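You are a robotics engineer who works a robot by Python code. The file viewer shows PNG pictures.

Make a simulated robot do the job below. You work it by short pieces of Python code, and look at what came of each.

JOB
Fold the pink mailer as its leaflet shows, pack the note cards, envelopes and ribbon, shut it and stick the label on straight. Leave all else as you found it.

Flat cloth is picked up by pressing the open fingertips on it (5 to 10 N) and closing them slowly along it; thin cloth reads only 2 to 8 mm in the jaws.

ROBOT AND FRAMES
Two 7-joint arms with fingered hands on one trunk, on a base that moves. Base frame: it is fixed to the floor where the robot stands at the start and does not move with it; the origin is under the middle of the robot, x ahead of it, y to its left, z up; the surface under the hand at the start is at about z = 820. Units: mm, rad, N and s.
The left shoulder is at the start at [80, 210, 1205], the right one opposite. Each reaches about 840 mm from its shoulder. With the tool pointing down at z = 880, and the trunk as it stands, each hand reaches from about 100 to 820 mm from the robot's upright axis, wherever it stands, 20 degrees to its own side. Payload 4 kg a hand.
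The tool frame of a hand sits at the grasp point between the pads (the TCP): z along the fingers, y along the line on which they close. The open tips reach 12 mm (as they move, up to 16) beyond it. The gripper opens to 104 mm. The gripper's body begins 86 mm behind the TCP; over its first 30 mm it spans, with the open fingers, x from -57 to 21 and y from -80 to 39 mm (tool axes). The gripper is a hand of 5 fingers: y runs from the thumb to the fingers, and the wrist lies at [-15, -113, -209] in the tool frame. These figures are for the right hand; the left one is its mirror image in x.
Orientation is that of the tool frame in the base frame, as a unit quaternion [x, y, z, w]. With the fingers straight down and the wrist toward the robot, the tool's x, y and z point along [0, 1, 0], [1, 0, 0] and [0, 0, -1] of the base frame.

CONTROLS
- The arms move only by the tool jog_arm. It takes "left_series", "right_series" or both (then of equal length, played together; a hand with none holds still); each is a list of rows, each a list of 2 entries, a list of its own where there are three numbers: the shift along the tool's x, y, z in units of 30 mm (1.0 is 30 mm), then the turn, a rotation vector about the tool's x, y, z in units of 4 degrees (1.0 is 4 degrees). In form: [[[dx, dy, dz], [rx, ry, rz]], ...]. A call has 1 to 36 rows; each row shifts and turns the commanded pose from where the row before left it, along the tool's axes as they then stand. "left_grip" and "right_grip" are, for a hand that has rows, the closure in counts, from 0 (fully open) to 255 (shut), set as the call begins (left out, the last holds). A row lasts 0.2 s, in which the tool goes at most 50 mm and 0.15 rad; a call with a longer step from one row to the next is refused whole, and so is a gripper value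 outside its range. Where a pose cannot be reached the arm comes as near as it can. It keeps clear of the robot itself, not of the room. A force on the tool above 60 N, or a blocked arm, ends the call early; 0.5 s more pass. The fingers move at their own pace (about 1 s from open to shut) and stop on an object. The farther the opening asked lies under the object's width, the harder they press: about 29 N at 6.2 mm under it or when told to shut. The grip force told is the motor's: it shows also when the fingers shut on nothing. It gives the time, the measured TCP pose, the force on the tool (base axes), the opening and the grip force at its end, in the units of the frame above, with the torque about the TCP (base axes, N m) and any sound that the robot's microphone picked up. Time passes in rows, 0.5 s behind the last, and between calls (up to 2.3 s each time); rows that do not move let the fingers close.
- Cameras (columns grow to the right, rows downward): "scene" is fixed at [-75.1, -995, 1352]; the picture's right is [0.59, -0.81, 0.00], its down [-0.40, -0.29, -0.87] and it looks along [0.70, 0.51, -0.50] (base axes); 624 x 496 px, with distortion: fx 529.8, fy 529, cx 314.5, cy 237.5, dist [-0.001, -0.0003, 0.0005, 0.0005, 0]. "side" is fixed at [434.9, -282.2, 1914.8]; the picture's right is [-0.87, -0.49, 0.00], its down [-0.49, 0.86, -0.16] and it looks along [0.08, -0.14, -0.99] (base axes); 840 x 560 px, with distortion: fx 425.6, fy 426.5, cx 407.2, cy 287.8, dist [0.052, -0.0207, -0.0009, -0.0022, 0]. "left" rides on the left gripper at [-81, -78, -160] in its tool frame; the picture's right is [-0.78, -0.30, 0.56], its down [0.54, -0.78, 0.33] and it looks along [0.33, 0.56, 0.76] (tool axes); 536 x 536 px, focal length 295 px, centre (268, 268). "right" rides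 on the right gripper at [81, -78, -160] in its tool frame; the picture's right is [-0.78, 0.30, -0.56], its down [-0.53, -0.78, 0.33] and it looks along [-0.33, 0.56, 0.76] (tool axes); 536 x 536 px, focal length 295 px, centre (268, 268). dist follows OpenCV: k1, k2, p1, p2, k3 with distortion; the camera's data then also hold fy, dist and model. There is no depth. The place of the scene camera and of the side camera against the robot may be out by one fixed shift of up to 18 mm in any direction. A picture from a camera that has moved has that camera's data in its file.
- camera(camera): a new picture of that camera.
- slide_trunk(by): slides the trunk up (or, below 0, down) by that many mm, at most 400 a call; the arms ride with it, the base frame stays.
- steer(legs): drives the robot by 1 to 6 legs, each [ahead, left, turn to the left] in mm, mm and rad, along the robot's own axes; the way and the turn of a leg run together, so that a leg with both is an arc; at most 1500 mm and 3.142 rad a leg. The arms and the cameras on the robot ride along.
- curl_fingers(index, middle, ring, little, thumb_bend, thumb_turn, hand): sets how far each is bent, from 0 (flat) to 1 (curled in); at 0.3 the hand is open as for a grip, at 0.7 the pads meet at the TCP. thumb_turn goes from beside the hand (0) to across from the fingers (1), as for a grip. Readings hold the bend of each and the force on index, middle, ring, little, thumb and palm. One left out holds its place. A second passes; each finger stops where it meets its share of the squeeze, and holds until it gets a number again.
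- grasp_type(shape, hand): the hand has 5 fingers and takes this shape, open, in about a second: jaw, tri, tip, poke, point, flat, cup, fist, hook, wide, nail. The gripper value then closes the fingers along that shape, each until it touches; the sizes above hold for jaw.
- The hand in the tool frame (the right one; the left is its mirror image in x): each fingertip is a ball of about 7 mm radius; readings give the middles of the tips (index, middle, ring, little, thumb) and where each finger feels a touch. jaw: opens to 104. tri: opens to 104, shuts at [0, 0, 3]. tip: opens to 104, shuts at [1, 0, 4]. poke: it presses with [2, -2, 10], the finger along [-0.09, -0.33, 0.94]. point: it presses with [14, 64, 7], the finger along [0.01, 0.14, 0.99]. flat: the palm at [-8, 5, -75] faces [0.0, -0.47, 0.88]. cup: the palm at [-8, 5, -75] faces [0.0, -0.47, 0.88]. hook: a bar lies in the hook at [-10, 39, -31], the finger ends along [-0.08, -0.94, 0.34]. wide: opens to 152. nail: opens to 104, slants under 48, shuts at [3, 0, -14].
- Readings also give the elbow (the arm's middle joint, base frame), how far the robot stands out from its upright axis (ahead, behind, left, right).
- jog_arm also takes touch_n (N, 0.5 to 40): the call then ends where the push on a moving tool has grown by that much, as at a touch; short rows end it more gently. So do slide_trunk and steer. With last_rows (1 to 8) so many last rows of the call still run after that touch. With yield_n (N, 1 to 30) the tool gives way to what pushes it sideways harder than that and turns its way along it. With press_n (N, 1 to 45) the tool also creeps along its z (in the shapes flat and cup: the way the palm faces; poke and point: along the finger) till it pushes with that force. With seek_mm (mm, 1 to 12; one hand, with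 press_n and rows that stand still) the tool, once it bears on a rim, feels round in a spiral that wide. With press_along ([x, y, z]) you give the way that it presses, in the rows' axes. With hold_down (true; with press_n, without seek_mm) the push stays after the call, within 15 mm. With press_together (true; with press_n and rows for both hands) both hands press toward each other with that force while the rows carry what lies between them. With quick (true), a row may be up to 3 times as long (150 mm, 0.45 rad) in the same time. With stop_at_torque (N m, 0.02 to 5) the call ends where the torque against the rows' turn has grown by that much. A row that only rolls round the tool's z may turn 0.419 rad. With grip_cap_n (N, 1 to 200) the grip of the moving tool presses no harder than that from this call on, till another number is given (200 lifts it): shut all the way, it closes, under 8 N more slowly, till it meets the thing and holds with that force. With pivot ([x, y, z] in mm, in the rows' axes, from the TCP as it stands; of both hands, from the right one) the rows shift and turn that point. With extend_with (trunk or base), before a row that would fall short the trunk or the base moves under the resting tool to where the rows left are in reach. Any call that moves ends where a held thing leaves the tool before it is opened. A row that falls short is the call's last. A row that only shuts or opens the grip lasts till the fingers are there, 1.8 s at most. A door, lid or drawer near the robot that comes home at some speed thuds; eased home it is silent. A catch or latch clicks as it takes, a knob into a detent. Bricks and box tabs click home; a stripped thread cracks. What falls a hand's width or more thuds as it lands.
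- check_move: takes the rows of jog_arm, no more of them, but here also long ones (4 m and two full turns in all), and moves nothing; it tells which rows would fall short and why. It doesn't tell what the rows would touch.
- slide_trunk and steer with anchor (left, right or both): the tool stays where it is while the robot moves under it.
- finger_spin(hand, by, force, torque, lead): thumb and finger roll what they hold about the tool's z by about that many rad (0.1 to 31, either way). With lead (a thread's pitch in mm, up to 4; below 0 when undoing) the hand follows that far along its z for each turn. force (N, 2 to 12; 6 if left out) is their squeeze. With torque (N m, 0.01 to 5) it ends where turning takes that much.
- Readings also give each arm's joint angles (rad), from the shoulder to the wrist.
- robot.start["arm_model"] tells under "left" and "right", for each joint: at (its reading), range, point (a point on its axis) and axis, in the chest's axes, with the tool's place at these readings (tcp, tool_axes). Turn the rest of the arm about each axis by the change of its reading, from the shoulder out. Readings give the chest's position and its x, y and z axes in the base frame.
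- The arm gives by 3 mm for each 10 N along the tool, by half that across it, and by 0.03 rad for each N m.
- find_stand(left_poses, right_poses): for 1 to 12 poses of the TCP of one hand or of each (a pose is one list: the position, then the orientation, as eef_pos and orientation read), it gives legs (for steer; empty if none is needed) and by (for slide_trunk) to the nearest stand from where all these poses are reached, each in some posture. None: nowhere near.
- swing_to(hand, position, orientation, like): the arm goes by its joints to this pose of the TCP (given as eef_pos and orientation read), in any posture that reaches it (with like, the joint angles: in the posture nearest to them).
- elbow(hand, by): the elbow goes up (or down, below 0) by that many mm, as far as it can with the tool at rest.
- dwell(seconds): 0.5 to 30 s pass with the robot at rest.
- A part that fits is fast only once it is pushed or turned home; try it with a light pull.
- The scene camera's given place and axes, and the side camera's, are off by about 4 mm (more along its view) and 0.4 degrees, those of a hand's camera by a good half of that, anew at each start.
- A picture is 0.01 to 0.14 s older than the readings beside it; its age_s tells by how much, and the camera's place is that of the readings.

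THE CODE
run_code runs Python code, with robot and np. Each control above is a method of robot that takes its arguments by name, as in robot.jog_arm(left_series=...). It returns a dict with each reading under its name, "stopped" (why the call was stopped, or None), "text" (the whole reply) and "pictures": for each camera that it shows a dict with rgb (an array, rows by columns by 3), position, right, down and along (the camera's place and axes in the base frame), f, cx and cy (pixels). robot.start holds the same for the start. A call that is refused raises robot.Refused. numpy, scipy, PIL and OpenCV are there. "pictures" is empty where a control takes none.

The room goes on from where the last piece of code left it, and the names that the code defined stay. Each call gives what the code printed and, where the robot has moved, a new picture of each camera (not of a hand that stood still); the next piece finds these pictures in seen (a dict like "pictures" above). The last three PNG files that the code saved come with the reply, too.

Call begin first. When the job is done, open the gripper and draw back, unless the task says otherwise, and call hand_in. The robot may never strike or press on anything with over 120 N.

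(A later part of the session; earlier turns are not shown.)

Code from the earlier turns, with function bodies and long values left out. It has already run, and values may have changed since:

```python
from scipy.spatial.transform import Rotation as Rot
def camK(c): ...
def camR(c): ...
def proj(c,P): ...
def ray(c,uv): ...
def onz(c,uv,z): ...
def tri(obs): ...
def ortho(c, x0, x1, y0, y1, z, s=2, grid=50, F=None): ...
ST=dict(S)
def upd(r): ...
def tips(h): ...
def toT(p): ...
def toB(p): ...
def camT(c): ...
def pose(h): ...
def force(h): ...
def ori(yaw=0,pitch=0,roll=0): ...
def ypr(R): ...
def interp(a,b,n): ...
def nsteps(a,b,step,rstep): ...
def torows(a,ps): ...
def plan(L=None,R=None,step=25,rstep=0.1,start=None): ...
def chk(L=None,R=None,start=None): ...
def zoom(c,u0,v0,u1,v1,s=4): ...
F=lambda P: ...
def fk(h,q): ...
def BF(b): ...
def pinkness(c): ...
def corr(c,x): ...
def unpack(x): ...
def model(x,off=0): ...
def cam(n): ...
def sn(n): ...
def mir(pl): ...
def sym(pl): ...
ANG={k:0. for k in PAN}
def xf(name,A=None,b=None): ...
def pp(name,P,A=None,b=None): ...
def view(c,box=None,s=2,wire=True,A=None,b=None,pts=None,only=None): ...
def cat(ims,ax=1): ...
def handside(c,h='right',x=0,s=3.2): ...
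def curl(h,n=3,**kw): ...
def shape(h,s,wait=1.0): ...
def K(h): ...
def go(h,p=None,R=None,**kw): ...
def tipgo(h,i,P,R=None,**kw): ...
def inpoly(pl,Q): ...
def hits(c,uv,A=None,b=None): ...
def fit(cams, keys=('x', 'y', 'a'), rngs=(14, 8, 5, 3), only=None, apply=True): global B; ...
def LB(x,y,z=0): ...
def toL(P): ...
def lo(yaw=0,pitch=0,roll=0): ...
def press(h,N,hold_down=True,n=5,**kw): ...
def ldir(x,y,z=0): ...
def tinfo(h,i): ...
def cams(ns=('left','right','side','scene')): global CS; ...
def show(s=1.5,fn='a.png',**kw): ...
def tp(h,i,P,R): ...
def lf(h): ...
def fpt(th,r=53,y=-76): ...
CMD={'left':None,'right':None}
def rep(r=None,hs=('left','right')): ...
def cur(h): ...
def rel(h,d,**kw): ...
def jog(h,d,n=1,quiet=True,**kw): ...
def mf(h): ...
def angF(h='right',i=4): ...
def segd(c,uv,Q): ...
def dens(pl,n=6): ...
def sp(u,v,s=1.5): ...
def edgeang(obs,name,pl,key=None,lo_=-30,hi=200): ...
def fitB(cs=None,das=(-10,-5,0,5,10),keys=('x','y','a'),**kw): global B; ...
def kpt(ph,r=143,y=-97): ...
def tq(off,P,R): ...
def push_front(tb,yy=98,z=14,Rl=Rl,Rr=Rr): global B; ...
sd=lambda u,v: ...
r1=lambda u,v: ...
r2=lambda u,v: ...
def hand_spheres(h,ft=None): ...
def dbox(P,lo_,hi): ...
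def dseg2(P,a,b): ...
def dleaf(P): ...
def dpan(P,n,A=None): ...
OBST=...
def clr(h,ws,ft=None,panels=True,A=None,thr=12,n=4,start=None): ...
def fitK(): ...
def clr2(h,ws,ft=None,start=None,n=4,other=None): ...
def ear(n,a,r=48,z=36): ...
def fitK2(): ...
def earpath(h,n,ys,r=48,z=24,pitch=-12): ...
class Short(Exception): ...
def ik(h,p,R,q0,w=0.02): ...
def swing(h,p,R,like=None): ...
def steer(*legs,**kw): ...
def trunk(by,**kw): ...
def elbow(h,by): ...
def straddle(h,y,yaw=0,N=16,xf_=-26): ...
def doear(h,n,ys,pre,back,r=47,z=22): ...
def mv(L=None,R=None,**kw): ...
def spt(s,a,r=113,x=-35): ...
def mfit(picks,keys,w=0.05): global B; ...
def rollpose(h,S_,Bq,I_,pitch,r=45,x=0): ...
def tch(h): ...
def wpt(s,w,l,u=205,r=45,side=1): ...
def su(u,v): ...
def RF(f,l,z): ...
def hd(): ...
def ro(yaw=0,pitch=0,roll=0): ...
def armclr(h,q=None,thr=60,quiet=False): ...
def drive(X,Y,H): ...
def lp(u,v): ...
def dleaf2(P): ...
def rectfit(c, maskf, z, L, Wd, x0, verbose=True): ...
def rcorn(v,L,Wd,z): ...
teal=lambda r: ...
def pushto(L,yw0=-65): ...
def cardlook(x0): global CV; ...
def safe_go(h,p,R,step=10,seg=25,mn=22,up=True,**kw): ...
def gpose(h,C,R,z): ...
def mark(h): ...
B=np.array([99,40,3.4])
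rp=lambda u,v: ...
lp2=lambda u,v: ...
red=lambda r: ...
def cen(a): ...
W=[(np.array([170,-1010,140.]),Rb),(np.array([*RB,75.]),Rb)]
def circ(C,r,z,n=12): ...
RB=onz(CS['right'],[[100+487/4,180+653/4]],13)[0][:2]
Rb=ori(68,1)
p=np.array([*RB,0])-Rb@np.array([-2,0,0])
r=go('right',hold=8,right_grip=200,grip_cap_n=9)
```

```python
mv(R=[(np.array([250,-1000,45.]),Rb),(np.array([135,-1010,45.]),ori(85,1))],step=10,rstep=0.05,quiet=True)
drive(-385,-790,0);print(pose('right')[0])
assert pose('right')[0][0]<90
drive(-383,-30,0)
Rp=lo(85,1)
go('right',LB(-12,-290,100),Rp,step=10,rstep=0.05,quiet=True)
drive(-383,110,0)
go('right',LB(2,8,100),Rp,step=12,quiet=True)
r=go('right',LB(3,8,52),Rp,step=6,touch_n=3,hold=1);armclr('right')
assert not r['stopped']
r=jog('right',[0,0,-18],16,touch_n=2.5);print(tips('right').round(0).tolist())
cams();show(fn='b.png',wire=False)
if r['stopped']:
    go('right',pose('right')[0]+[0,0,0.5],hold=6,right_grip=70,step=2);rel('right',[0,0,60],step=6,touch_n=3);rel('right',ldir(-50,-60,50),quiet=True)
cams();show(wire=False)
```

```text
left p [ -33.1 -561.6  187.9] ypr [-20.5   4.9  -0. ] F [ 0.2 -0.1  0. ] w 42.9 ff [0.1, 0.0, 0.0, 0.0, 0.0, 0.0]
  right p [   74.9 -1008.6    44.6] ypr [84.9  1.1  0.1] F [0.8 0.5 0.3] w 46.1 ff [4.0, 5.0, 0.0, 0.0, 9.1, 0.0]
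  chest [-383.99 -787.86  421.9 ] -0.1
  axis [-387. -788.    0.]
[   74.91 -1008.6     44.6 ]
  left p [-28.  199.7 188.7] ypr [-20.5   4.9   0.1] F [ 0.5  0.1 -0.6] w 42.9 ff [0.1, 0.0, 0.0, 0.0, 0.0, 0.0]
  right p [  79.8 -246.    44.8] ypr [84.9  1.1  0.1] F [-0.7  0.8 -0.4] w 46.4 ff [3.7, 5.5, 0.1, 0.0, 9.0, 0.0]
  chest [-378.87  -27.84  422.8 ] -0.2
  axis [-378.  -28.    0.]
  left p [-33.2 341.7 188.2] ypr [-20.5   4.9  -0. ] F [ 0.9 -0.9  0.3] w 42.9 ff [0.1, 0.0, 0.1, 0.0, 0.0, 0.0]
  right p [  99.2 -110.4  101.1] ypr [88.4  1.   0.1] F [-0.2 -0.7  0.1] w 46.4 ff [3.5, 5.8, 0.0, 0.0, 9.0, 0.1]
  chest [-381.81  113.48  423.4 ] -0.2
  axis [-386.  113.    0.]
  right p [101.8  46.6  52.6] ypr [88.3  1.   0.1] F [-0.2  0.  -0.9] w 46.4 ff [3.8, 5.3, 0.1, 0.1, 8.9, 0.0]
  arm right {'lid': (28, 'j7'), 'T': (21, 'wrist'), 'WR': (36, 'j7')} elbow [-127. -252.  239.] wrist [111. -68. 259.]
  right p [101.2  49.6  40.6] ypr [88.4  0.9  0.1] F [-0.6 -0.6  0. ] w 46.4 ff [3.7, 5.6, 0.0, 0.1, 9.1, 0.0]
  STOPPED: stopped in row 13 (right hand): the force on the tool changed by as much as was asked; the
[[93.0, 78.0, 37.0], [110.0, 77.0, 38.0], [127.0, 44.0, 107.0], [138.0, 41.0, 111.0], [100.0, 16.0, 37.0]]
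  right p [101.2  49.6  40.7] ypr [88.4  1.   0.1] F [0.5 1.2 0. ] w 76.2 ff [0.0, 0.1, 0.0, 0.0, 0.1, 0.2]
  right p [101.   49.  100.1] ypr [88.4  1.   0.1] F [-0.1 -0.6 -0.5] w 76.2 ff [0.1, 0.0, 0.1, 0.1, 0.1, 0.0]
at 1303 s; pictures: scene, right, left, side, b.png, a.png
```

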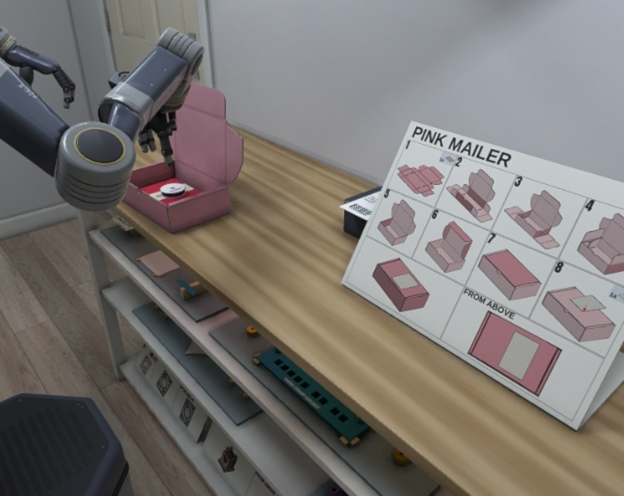

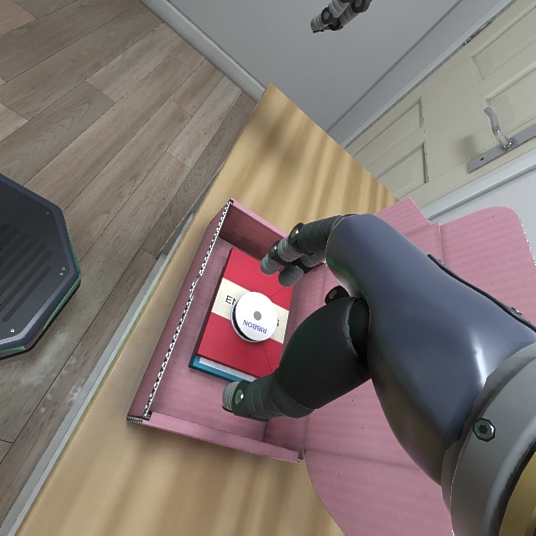

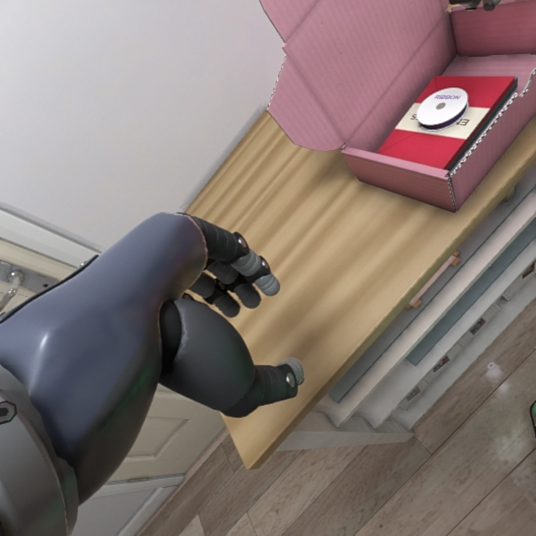

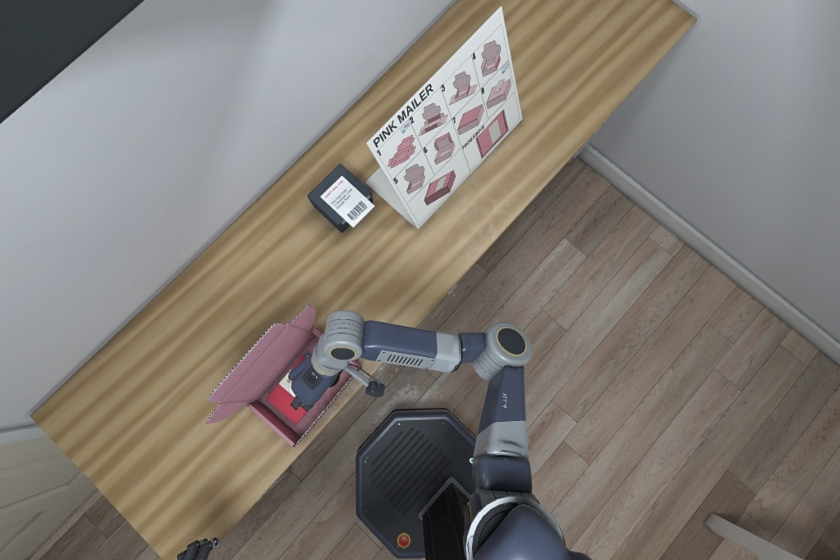

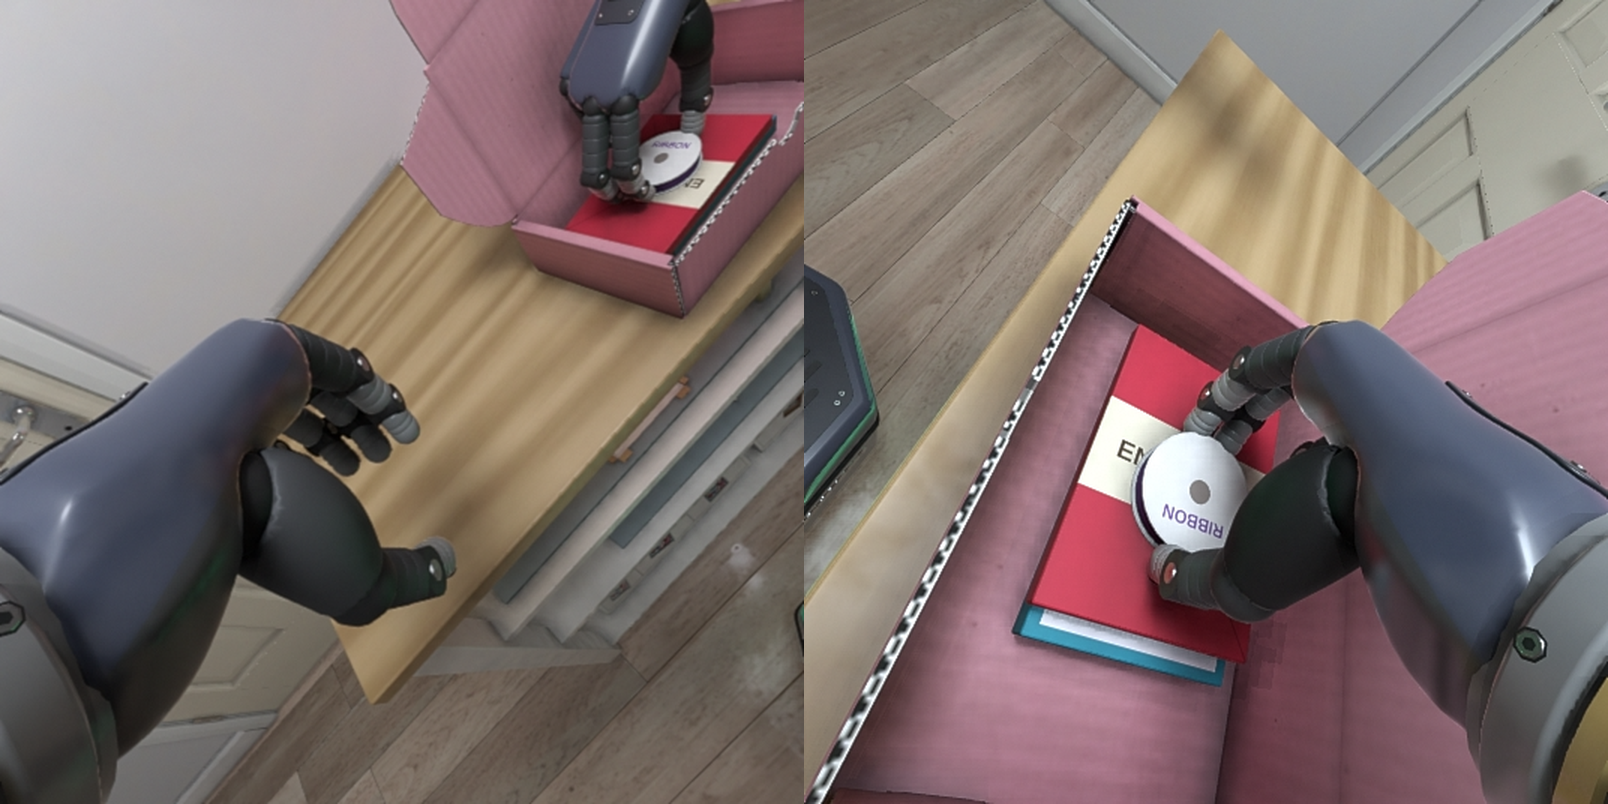

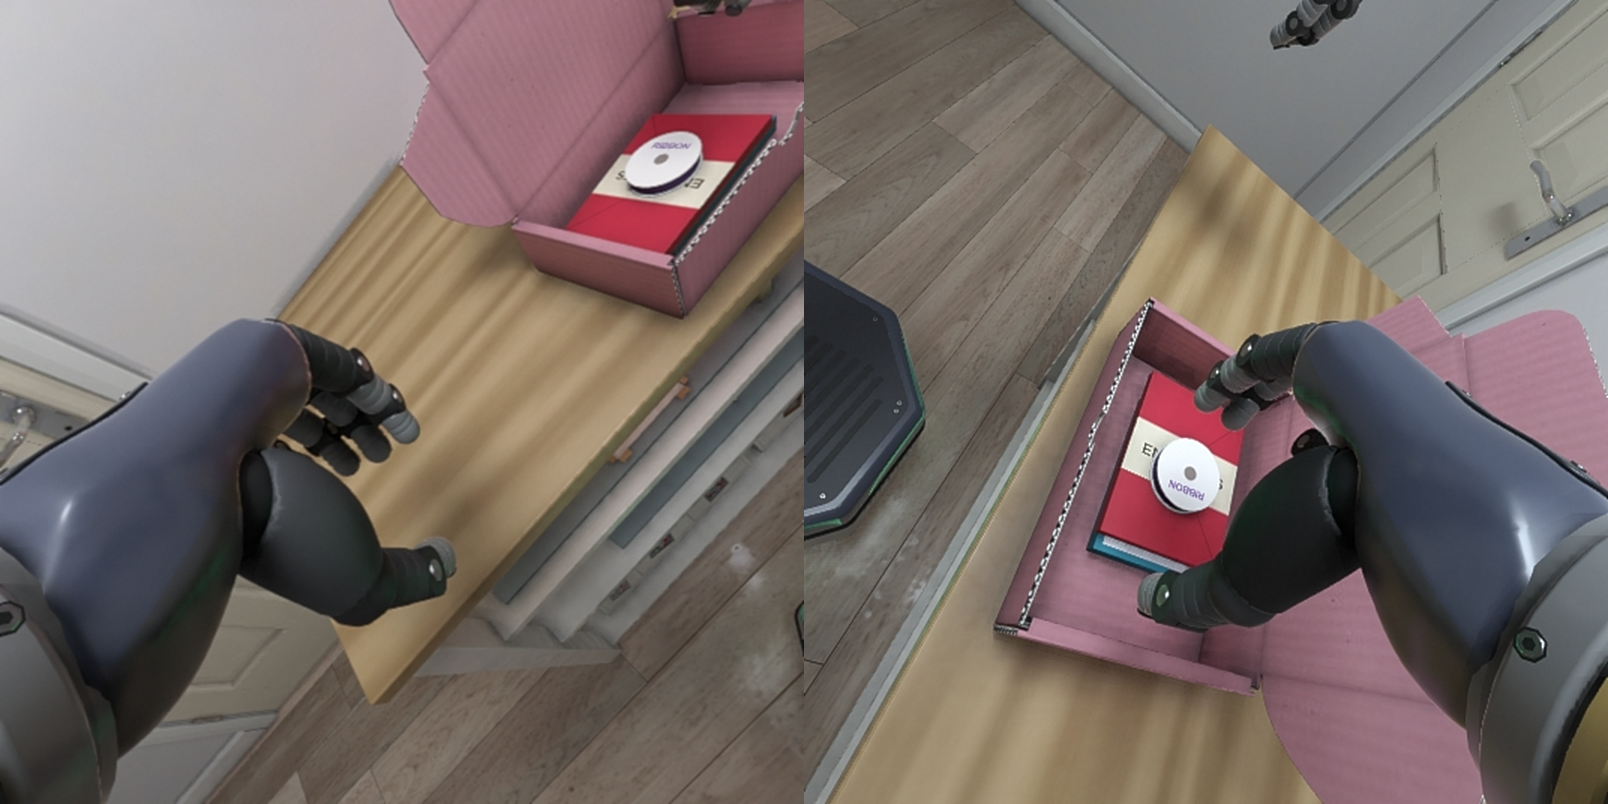

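```python
shape('right','jaw',0)
go('right',RF(400,-200,200),ro(30,3),right_grip=150,step=20,rstep=0.08,quiet=True)
drive(-365,45,0)
cams();fit(list(CS.values()),keys=('x','y','a','lid','WR','WL'),only=['base','SR','K','lid','T','WR','WL','SL','F'],rngs=(8,6,4,3))
ANG['lid']+=ANG['K']-90;ANG['K']=90
fit(list(CS.values()),keys=('x','y','a','lid','T','WR','WL'),only=['base','SR','K','lid','T','WR','WL','SL','F'],rngs=(6,4,3));show()
OBST['stack']=lambda P:dbox(toL(P),(-46,-64,3),(54,82,43))
def tuckpose(l,T,pitch,r=42,y=-5):
    A={'lid':l,'T':T};R_=lo(0,pitch);return tq([0,0,3],pp('T',[275.8+r,y,0],A),R_),A
WLs=[(LB(-30,135,135),lo(-70,3)),(LB(-30,108,100),lo(-90,2)),(LB(-30,108,42),lo(-90,2))]
clr('left',WLs,start=pose('left'),thr=25);chk(L=WLs)
TP=[(-6,0,-6),(6,4,20),(4,25,40),(0,50,58),(-3,75,72),(-6,100,85)]
for a in TP:
    w,A=tuckpose(*a);print(a,toL(w[0]).round(0));clr2('right',w,other=WLs[-1])
chk(R=[(tuckpose(*TP[0])[0][0]+[-60,-60,70],lo(0,0)),(tuckpose(*TP[0])[0][0]+[0,0,50],lo(0,-6))]+[tuckpose(*a)[0] for a in TP])
```

```text
left p [-10.9 271.9 190. ] ypr [-20.5   4.7   0.1] F [-0.2 -1.1 -0.1] w 42.9 ff [0.0, 0.0, 0.1, 0.0, 0.0, 0.1]
  right p [  35.3 -161.5  197.7] ypr [29.8  3.1  0.2] F [0.1 0.  1.2] w 42.6 ff [0.1, 0.0, 0.0, 0.0, 0.1, 0.1]
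  chest [-361.94   44.62  422.4 ] -0.2
  axis [-365.   48.    0.]
fit {'x': 100.2, 'y': 40.0, 'a': 3.6, 'lid': -7.0, 'WR': -4.9, 'WL': 0.3} med 0.87 {'base': 43, 'SR': 19, 'K': 2, 'T': 98, 'WR': 94, 'WL': 69, 'SL': 121, 'lid': 2, 'F': 53}
fit {'x': 100.8, 'y': 40.3, 'a': 3.4, 'lid': -5.6, 'T': 2.8, 'WR': -2.5, 'WL': 4.4} med 0.92 {'base': 32, 'SR': 20, 'K': 4, 'T': 98, 'WR': 93, 'WL': 74, 'SL': 109, 'F': 45, 'lid': 3}
  clr left {'SL': (15.5, 'th', 2), 'BL': (15.5, 'th', 2), 'IL': (16.6, 'f1', 2), 'stack': (-10.4, 'f0', 2), 'FEL': (17.8, 'f1', 2), 'KEL': (21.4, 'f2', 2), 'F': (24.8, 'f0', 2)}
every row is in reach
left fingertips at the last pose, as now bent (base frame): [[592.0, -24.0, 858.0], [609.0, -26.0, 858.0], [625.0, -30.0, 862.0], [640.0, -34.0, 874.0], [609.0, 32.0, 857.0]]
(-6, 0, -6) [ 91.  -5. 249.]
  hands (138.8, 'th', 'palm', 0)
(6, 4, 20) [ 49.  -5. 249.]
  hands (120.2, 'th', 'palm', 0)
(4, 25, 40) [ 40.  -5. 244.]
  hands (110.2, 'th', 'palm', 0)
(0, 50, 58) [ 37.  -5. 234.]
  hands (79.4, 'cam', 'cam', 0)
(-3, 75, 72) [ 37.  -5. 219.]
  hands (72.8, 'cam', 'cam', 0)
(-6, 100, 85) [ 42.  -5. 202.]
  hands (58.3, 'cam', 'palm', 0)
every row is in reach
right fingertips at the last pose, as now bent (base frame): [[661.0, -112.0, 1050.0], [659.0, -129.0, 1051.0], [652.0, -144.0, 1052.0], [637.0, -156.0, 1055.0], [655.0, -117.0, 993.0]]
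at 1309 s; pictures: scene, right, left, side, a.png
```

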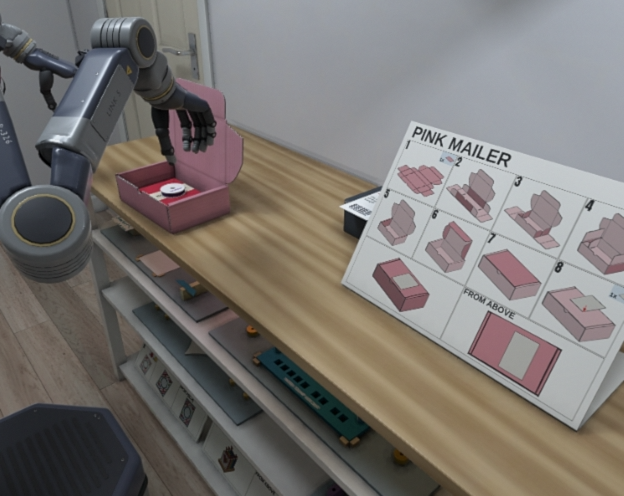

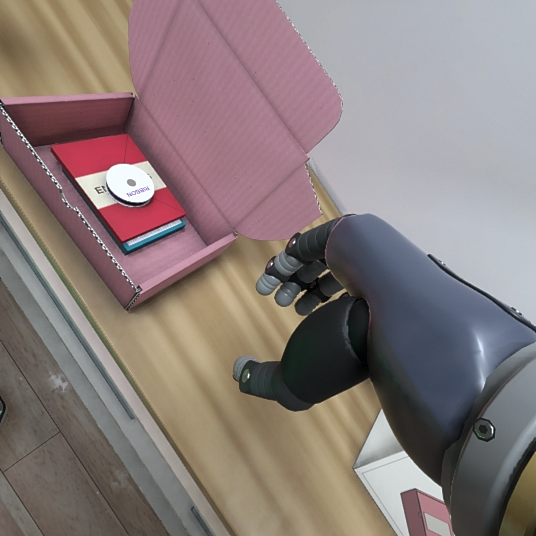

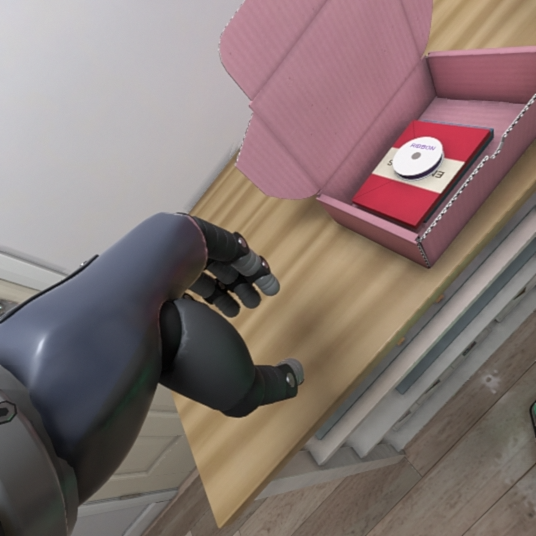

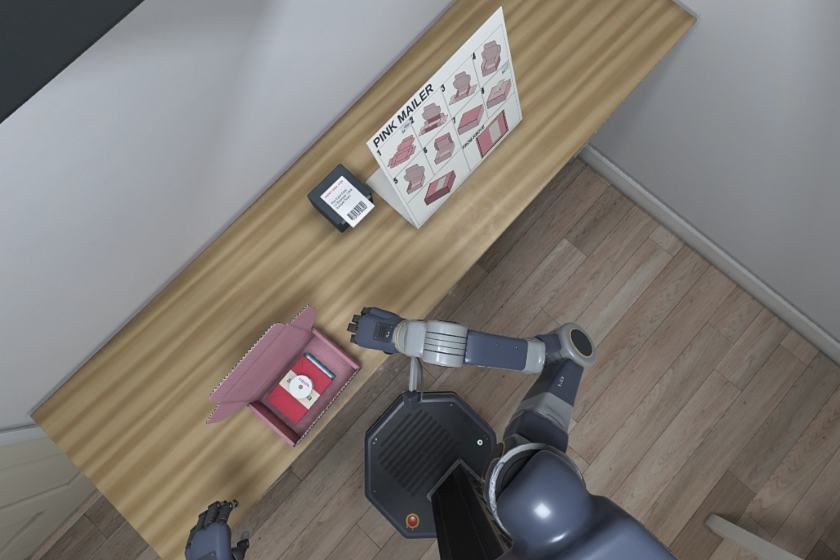

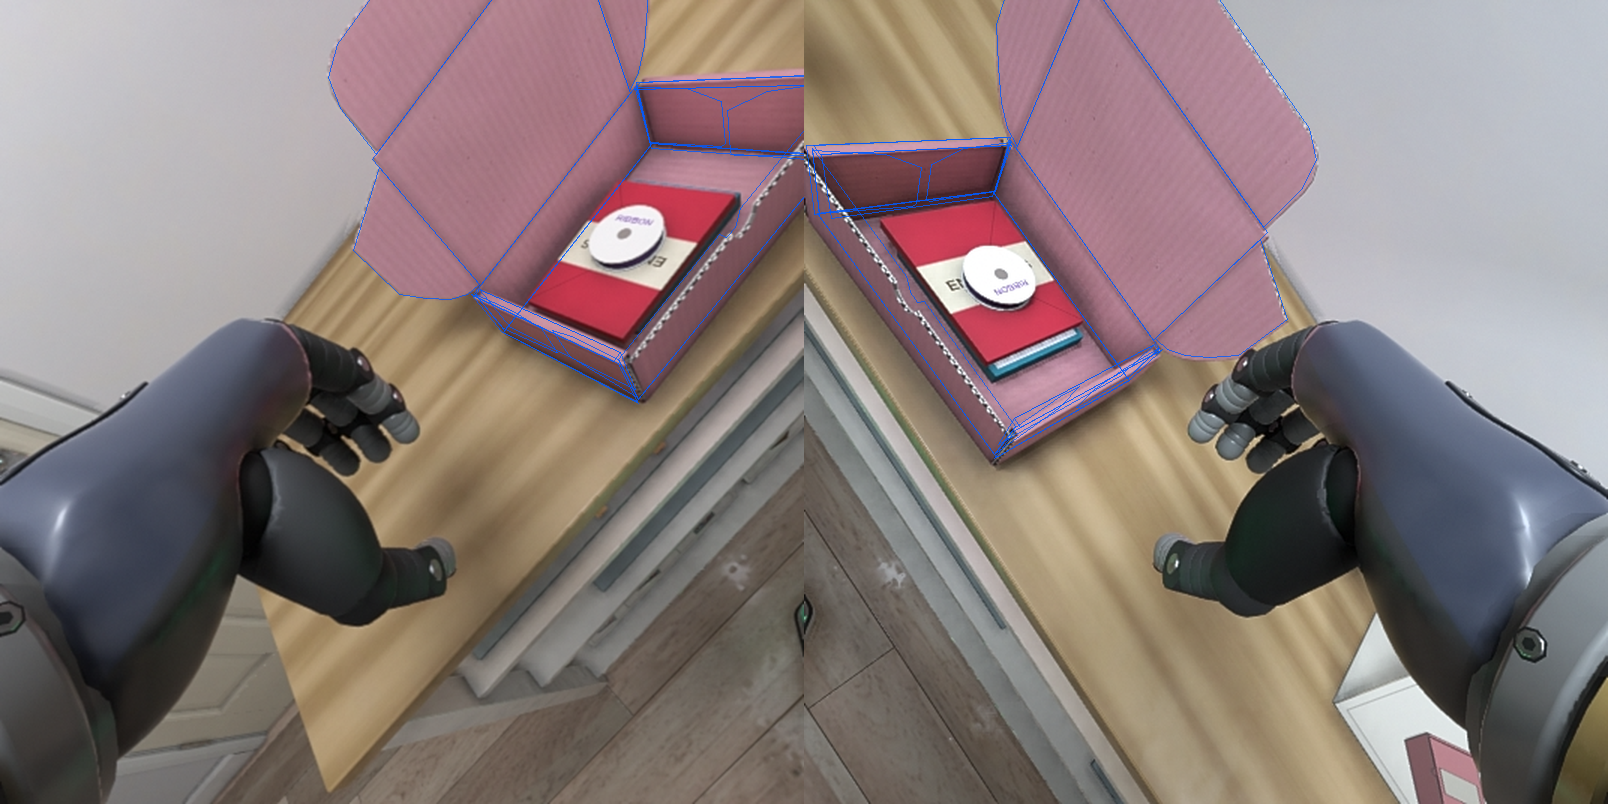

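```python
OBST['stack']=lambda P:np.minimum(dbox(toL(P),(-46,-64,3),(54,82,28)),dbox(toL(P),(-26,-20,3),(32,38,43)))
def wallgrip(h,x=-20,z=49,cap=15):
    sg=1 if h=='left' else -1;R_=lo(-90*sg,2)
    go(h,LB(x,108*sg,100),R_,quiet=True,hold=2,**{h+'_grip':175})
    r=go(h,LB(x,108*sg,z),R_,step=6,touch_n=3,quiet=True)
    assert not r['stopped']
    go(h,hold=7,grip_cap_n=cap,quiet=True,**{h+'_grip':255});rep(None,(h,));print(toL(tips(h)).round(0).tolist())
mv(L=WLs[:1],quiet=True)
wallgrip('left')
jog('left',[0,0,-2],2,hold=2);print(mf('left'))
w0=tuckpose(*TP[0])[0]
W=[(LB(-20,-120,300),lo(15,0)),(w0[0]+[-25,0,60],lo(0,-3)),(w0[0]+[0,0,45],w0[1])]
clr('right',W,start=pose('right'),thr=25);r=chk(R=W);assert 'every row' in r['text']
mv(R=W,step=20,right_grip=165);print(ST['right_joint angles'])
cams();fit(list(CS.values()),keys=('x','y','a','lid','T','WR','WL'),only=['base','SR','K','lid','T','WR','WL','SL','F'],rngs=(8,6,4,3));show()
```

```text
left p [ 74.  148.7  48.7] ypr [-87.1   2.   -0. ] F [-1.  -0.7 -0.5] w 4.2 ff [7.4, 3.2, 2.1, 1.2, 14.0, 0.1]
[[-26.0, 103.0, 45.0], [-9.0, 103.0, 45.0], [7.0, 103.0, 49.0], [22.0, 105.0, 61.0], [-20.0, 122.0, 47.0]]
[0.3 0.5 5.4]
  clr right {}
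every row is in reach
right fingertips at the last pose, as now bent (base frame): [[731.0, -130.0, 1108.0], [729.0, -147.0, 1108.0], [726.0, -163.0, 1112.0], [727.0, -178.0, 1124.0], [674.0, -126.0, 1115.0]]
  right p [191.7  40.  295.3] ypr [ 3.4 -5.9 -0.1] F [-0.4 -0.1 -0.7] w 37.4 ff [0.0, 0.0, 0.1, 0.0, 0.0, 0.0]
[0.185, 1.492, -1.127, 1.389, 0.92, -1.7, 0.953]
fit {'x': 103.5, 'y': 43.9, 'a': 7.3, 'lid': -6.1, 'T': 0.7, 'WR': -2.9, 'WL': -2.3} med 0.75 {'base': 65, 'SR': 6, 'WR': 58, 'SL': 27, 'F': 75, 'lid': 5, 'T': 51, 'WL': 41}
at 1323 s; pictures: scene, right, left, side, a.png
```

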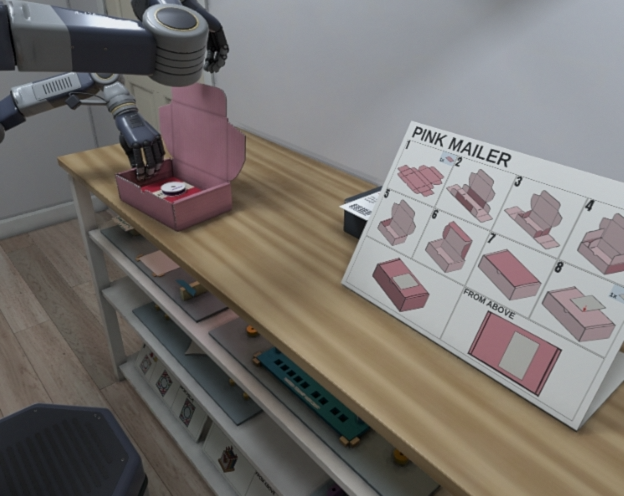

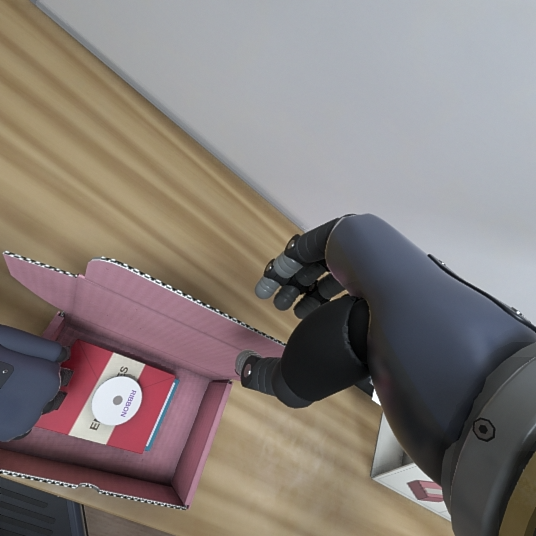

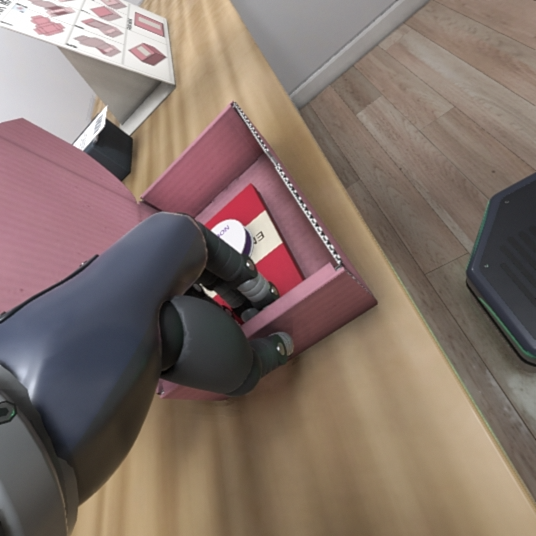

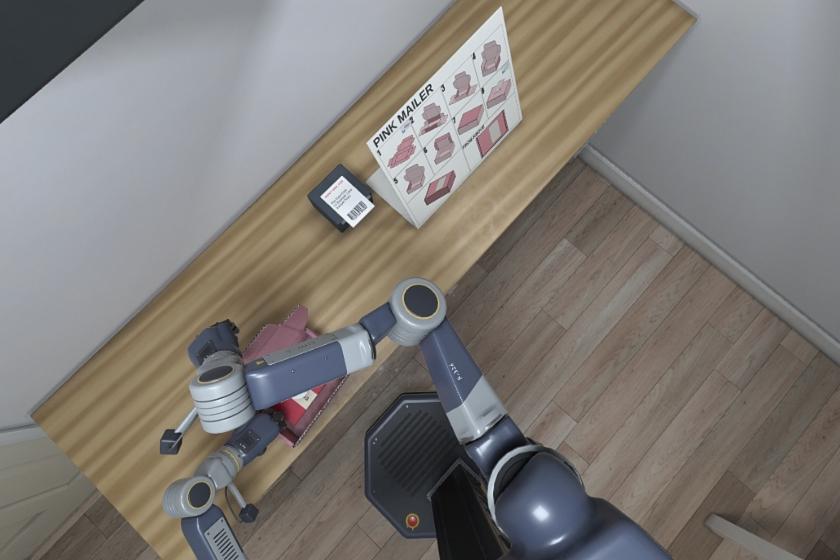

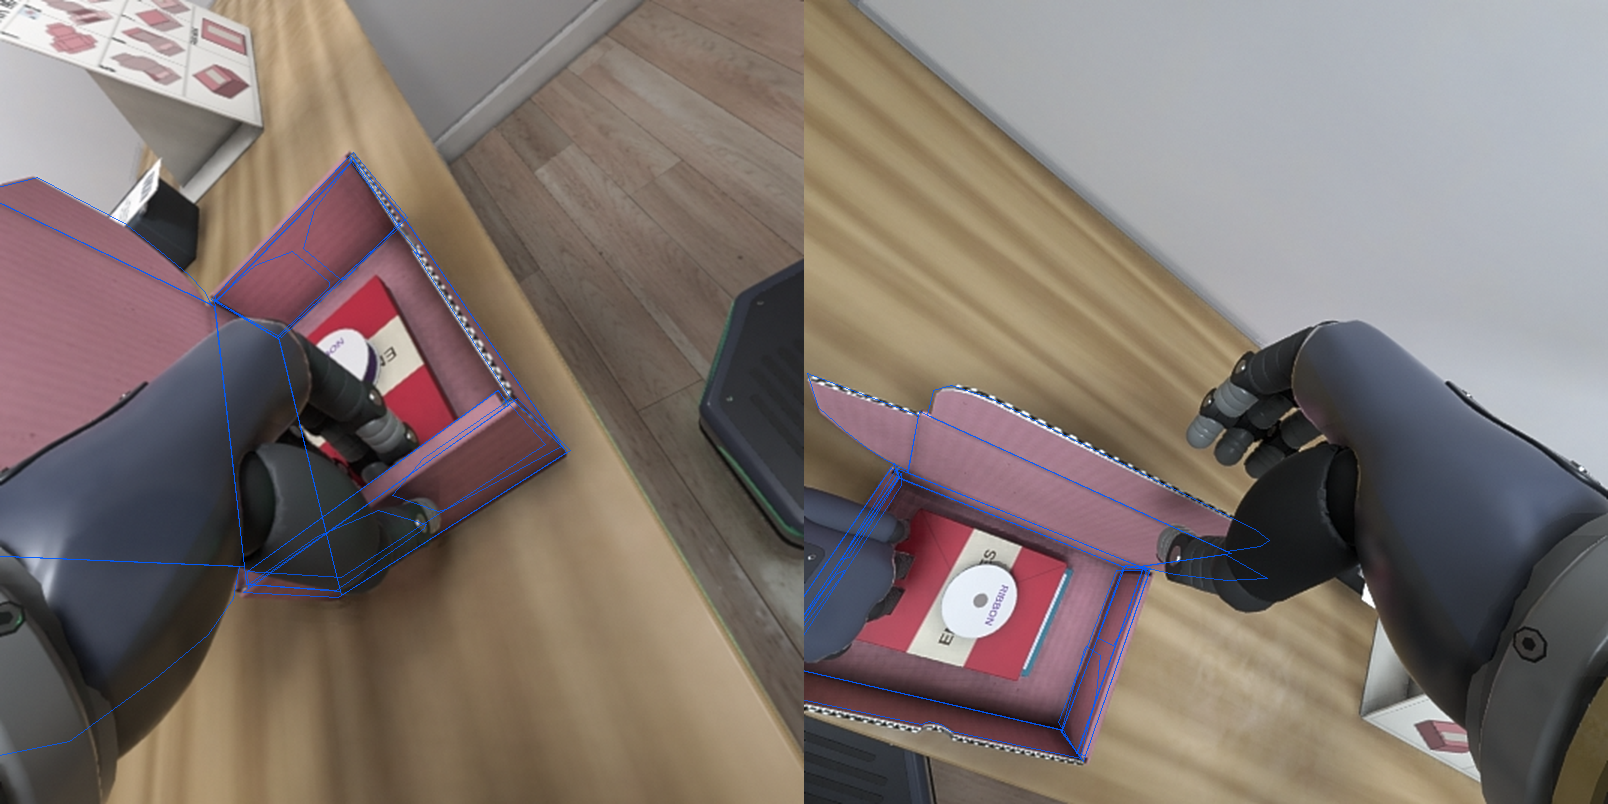

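```python
shape('right','tri',1.0)
w0=tuckpose(-6,0,-6)[0]
go('right',w0[0]+[0,0,40],w0[1],right_grip=165,hold=2,quiet=True)
r=go('right',*w0,step=5,touch_n=2.5,hold=1);assert not r['stopped']
go('right',hold=7,right_grip=255,grip_cap_n=28);print(toL(tips('right')).round(0).tolist())
def FL(h): return (mf(h)@Rot.from_euler('z',B[2],degrees=True).as_matrix()).round(2)
for l in (-1,4,9,14):
    w,A=tuckpose(l,1,l+3);go('right',*w,step=3,hold=5,quiet=True,keep=True);print(l,toL(pose('right')[0]).round(1),FL('right'),ST['right_gripper_width'],ST['right_finger forces'])
ANG.update(A);cams();show()
```

```text
right p [195.5  49.4 251.3] ypr [ 7.2 -5.8 -0. ] F [0.6 0.2 1.1] w 36.6 ff [0.0, 0.0, 0.1, 0.1, 0.1, 0.0]
  right p [195.4  49.8 251. ] ypr [ 7.2 -5.8 -0. ] F [-0.5  0.1  0.4] w 0.1 ff [12.9, 13.7, 0.0, 0.0, 26.5, 0.0]
[[97.0, -0.0, 246.0], [97.0, -15.0, 246.0], [93.0, -31.0, 317.0], [93.0, -43.0, 322.0], [86.0, -5.0, 249.0]]
-1 [ 75.4  -5.5 250.1] [0.46 0.45 1.1 ] 0.1 [13.4, 14.4, 0.0, 0.0, 27.8, 0.0]
4 [ 59.6  -4.9 250.8] [0.82 1.71 0.2 ] 0.1 [12.2, 15.1, 0.0, 0.0, 26.8, 0.0]
9 [ 42.3  -5.6 249.4] [1.06 1.98 1.8 ] 0.1 [12.5, 15.3, 0.0, 0.1, 27.2, 0.0]
14 [ 26.4  -5.4 246. ] [0.77 2.12 2.7 ] 0.1 [12.2, 15.5, 0.0, 0.0, 26.9, 0.0]
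at 1341 s; pictures: scene, right, side, a.png
```

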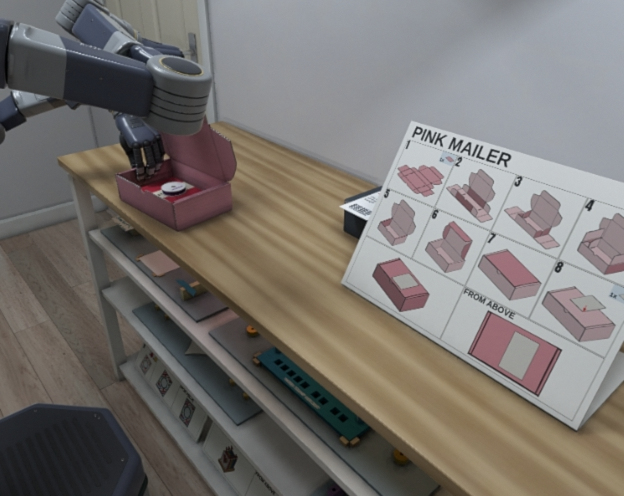

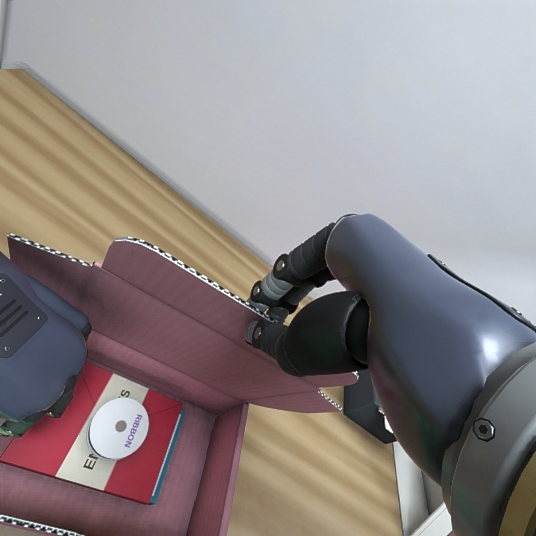

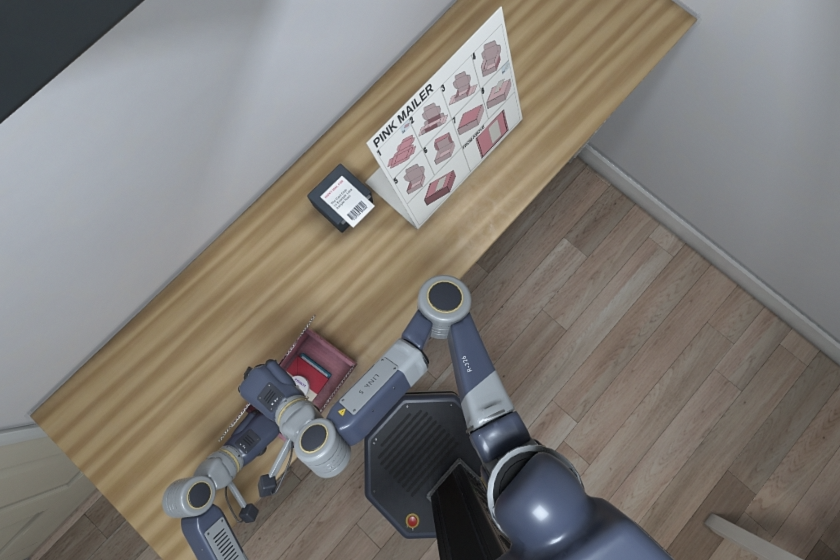

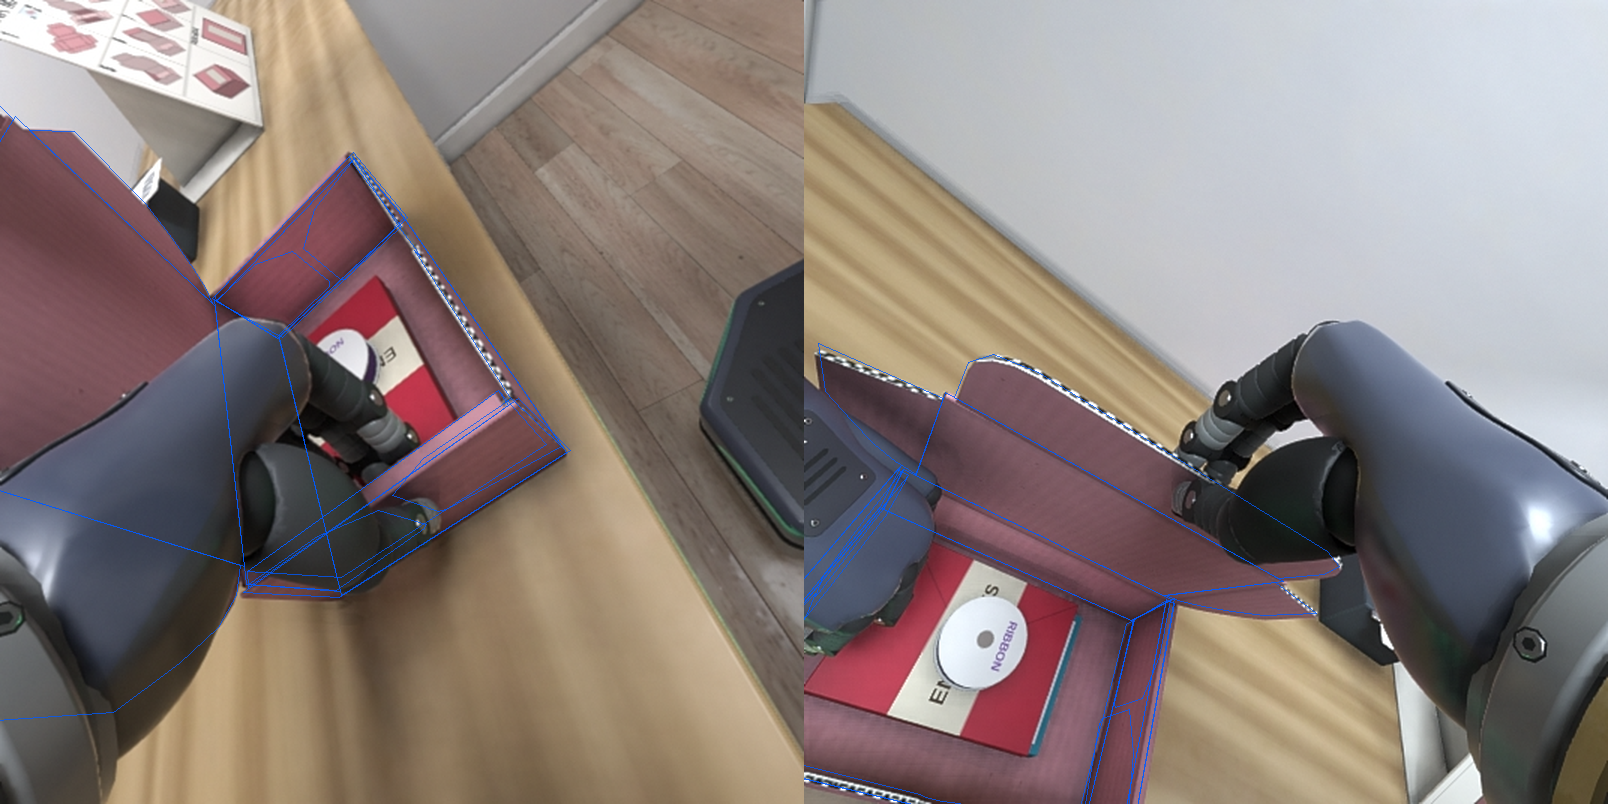

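```python
for a in [(12,6,32),(10,15,42),(8,25,50),(5,38,58)]:
    w,A=tuckpose(*a);go('right',*w,step=2,rstep=0.04,hold=3,quiet=True,keep=True);print(a,toL(w[0]).round(1),toL(pose('right')[0]).round(1),FL('right'),ST['right_gripper_width'],ST['right_finger forces'],FL('left'))
    if np.linalg.norm(mf('right'))>17: break
ANG.update(A);cams();show()
```

```text
(12, 6, 32) [ 28.2  -5.  244.7] [ 28.5  -6.  244.3] [-0.46 -0.45  2.6 ] 0.1 [14.2, 15.6, 0.0, 0.0, 29.3, 0.0] [-0.26  0.34  4.1 ]
(10, 15, 42) [ 27.9  -5.  243.5] [ 29.2  -5.4 245.2] [-0.11  0.72  2.8 ] 0.1 [15.3, 16.0, 0.0, 0.0, 30.7, 0.1] [0.42 0.15 4.3 ]
(8, 25, 50) [ 27.3  -5.  241.1] [ 28.   -5.8 243.7] [-0.93  0.62  4.6 ] 0.1 [15.0, 17.7, 0.0, 0.1, 31.9, 0.0] [ 0.54 -0.47  3.9 ]
(5, 38, 58) [ 28.6  -5.  237.1] [ 26.9  -5.4 241.6] [-2.16  1.28  7.8 ] 0.1 [16.6, 18.7, 0.0, 0.1, 33.6, 0.1] [ 0.61 -0.78  3.6 ]
at 1349 s; pictures: scene, right, side, a.png
```

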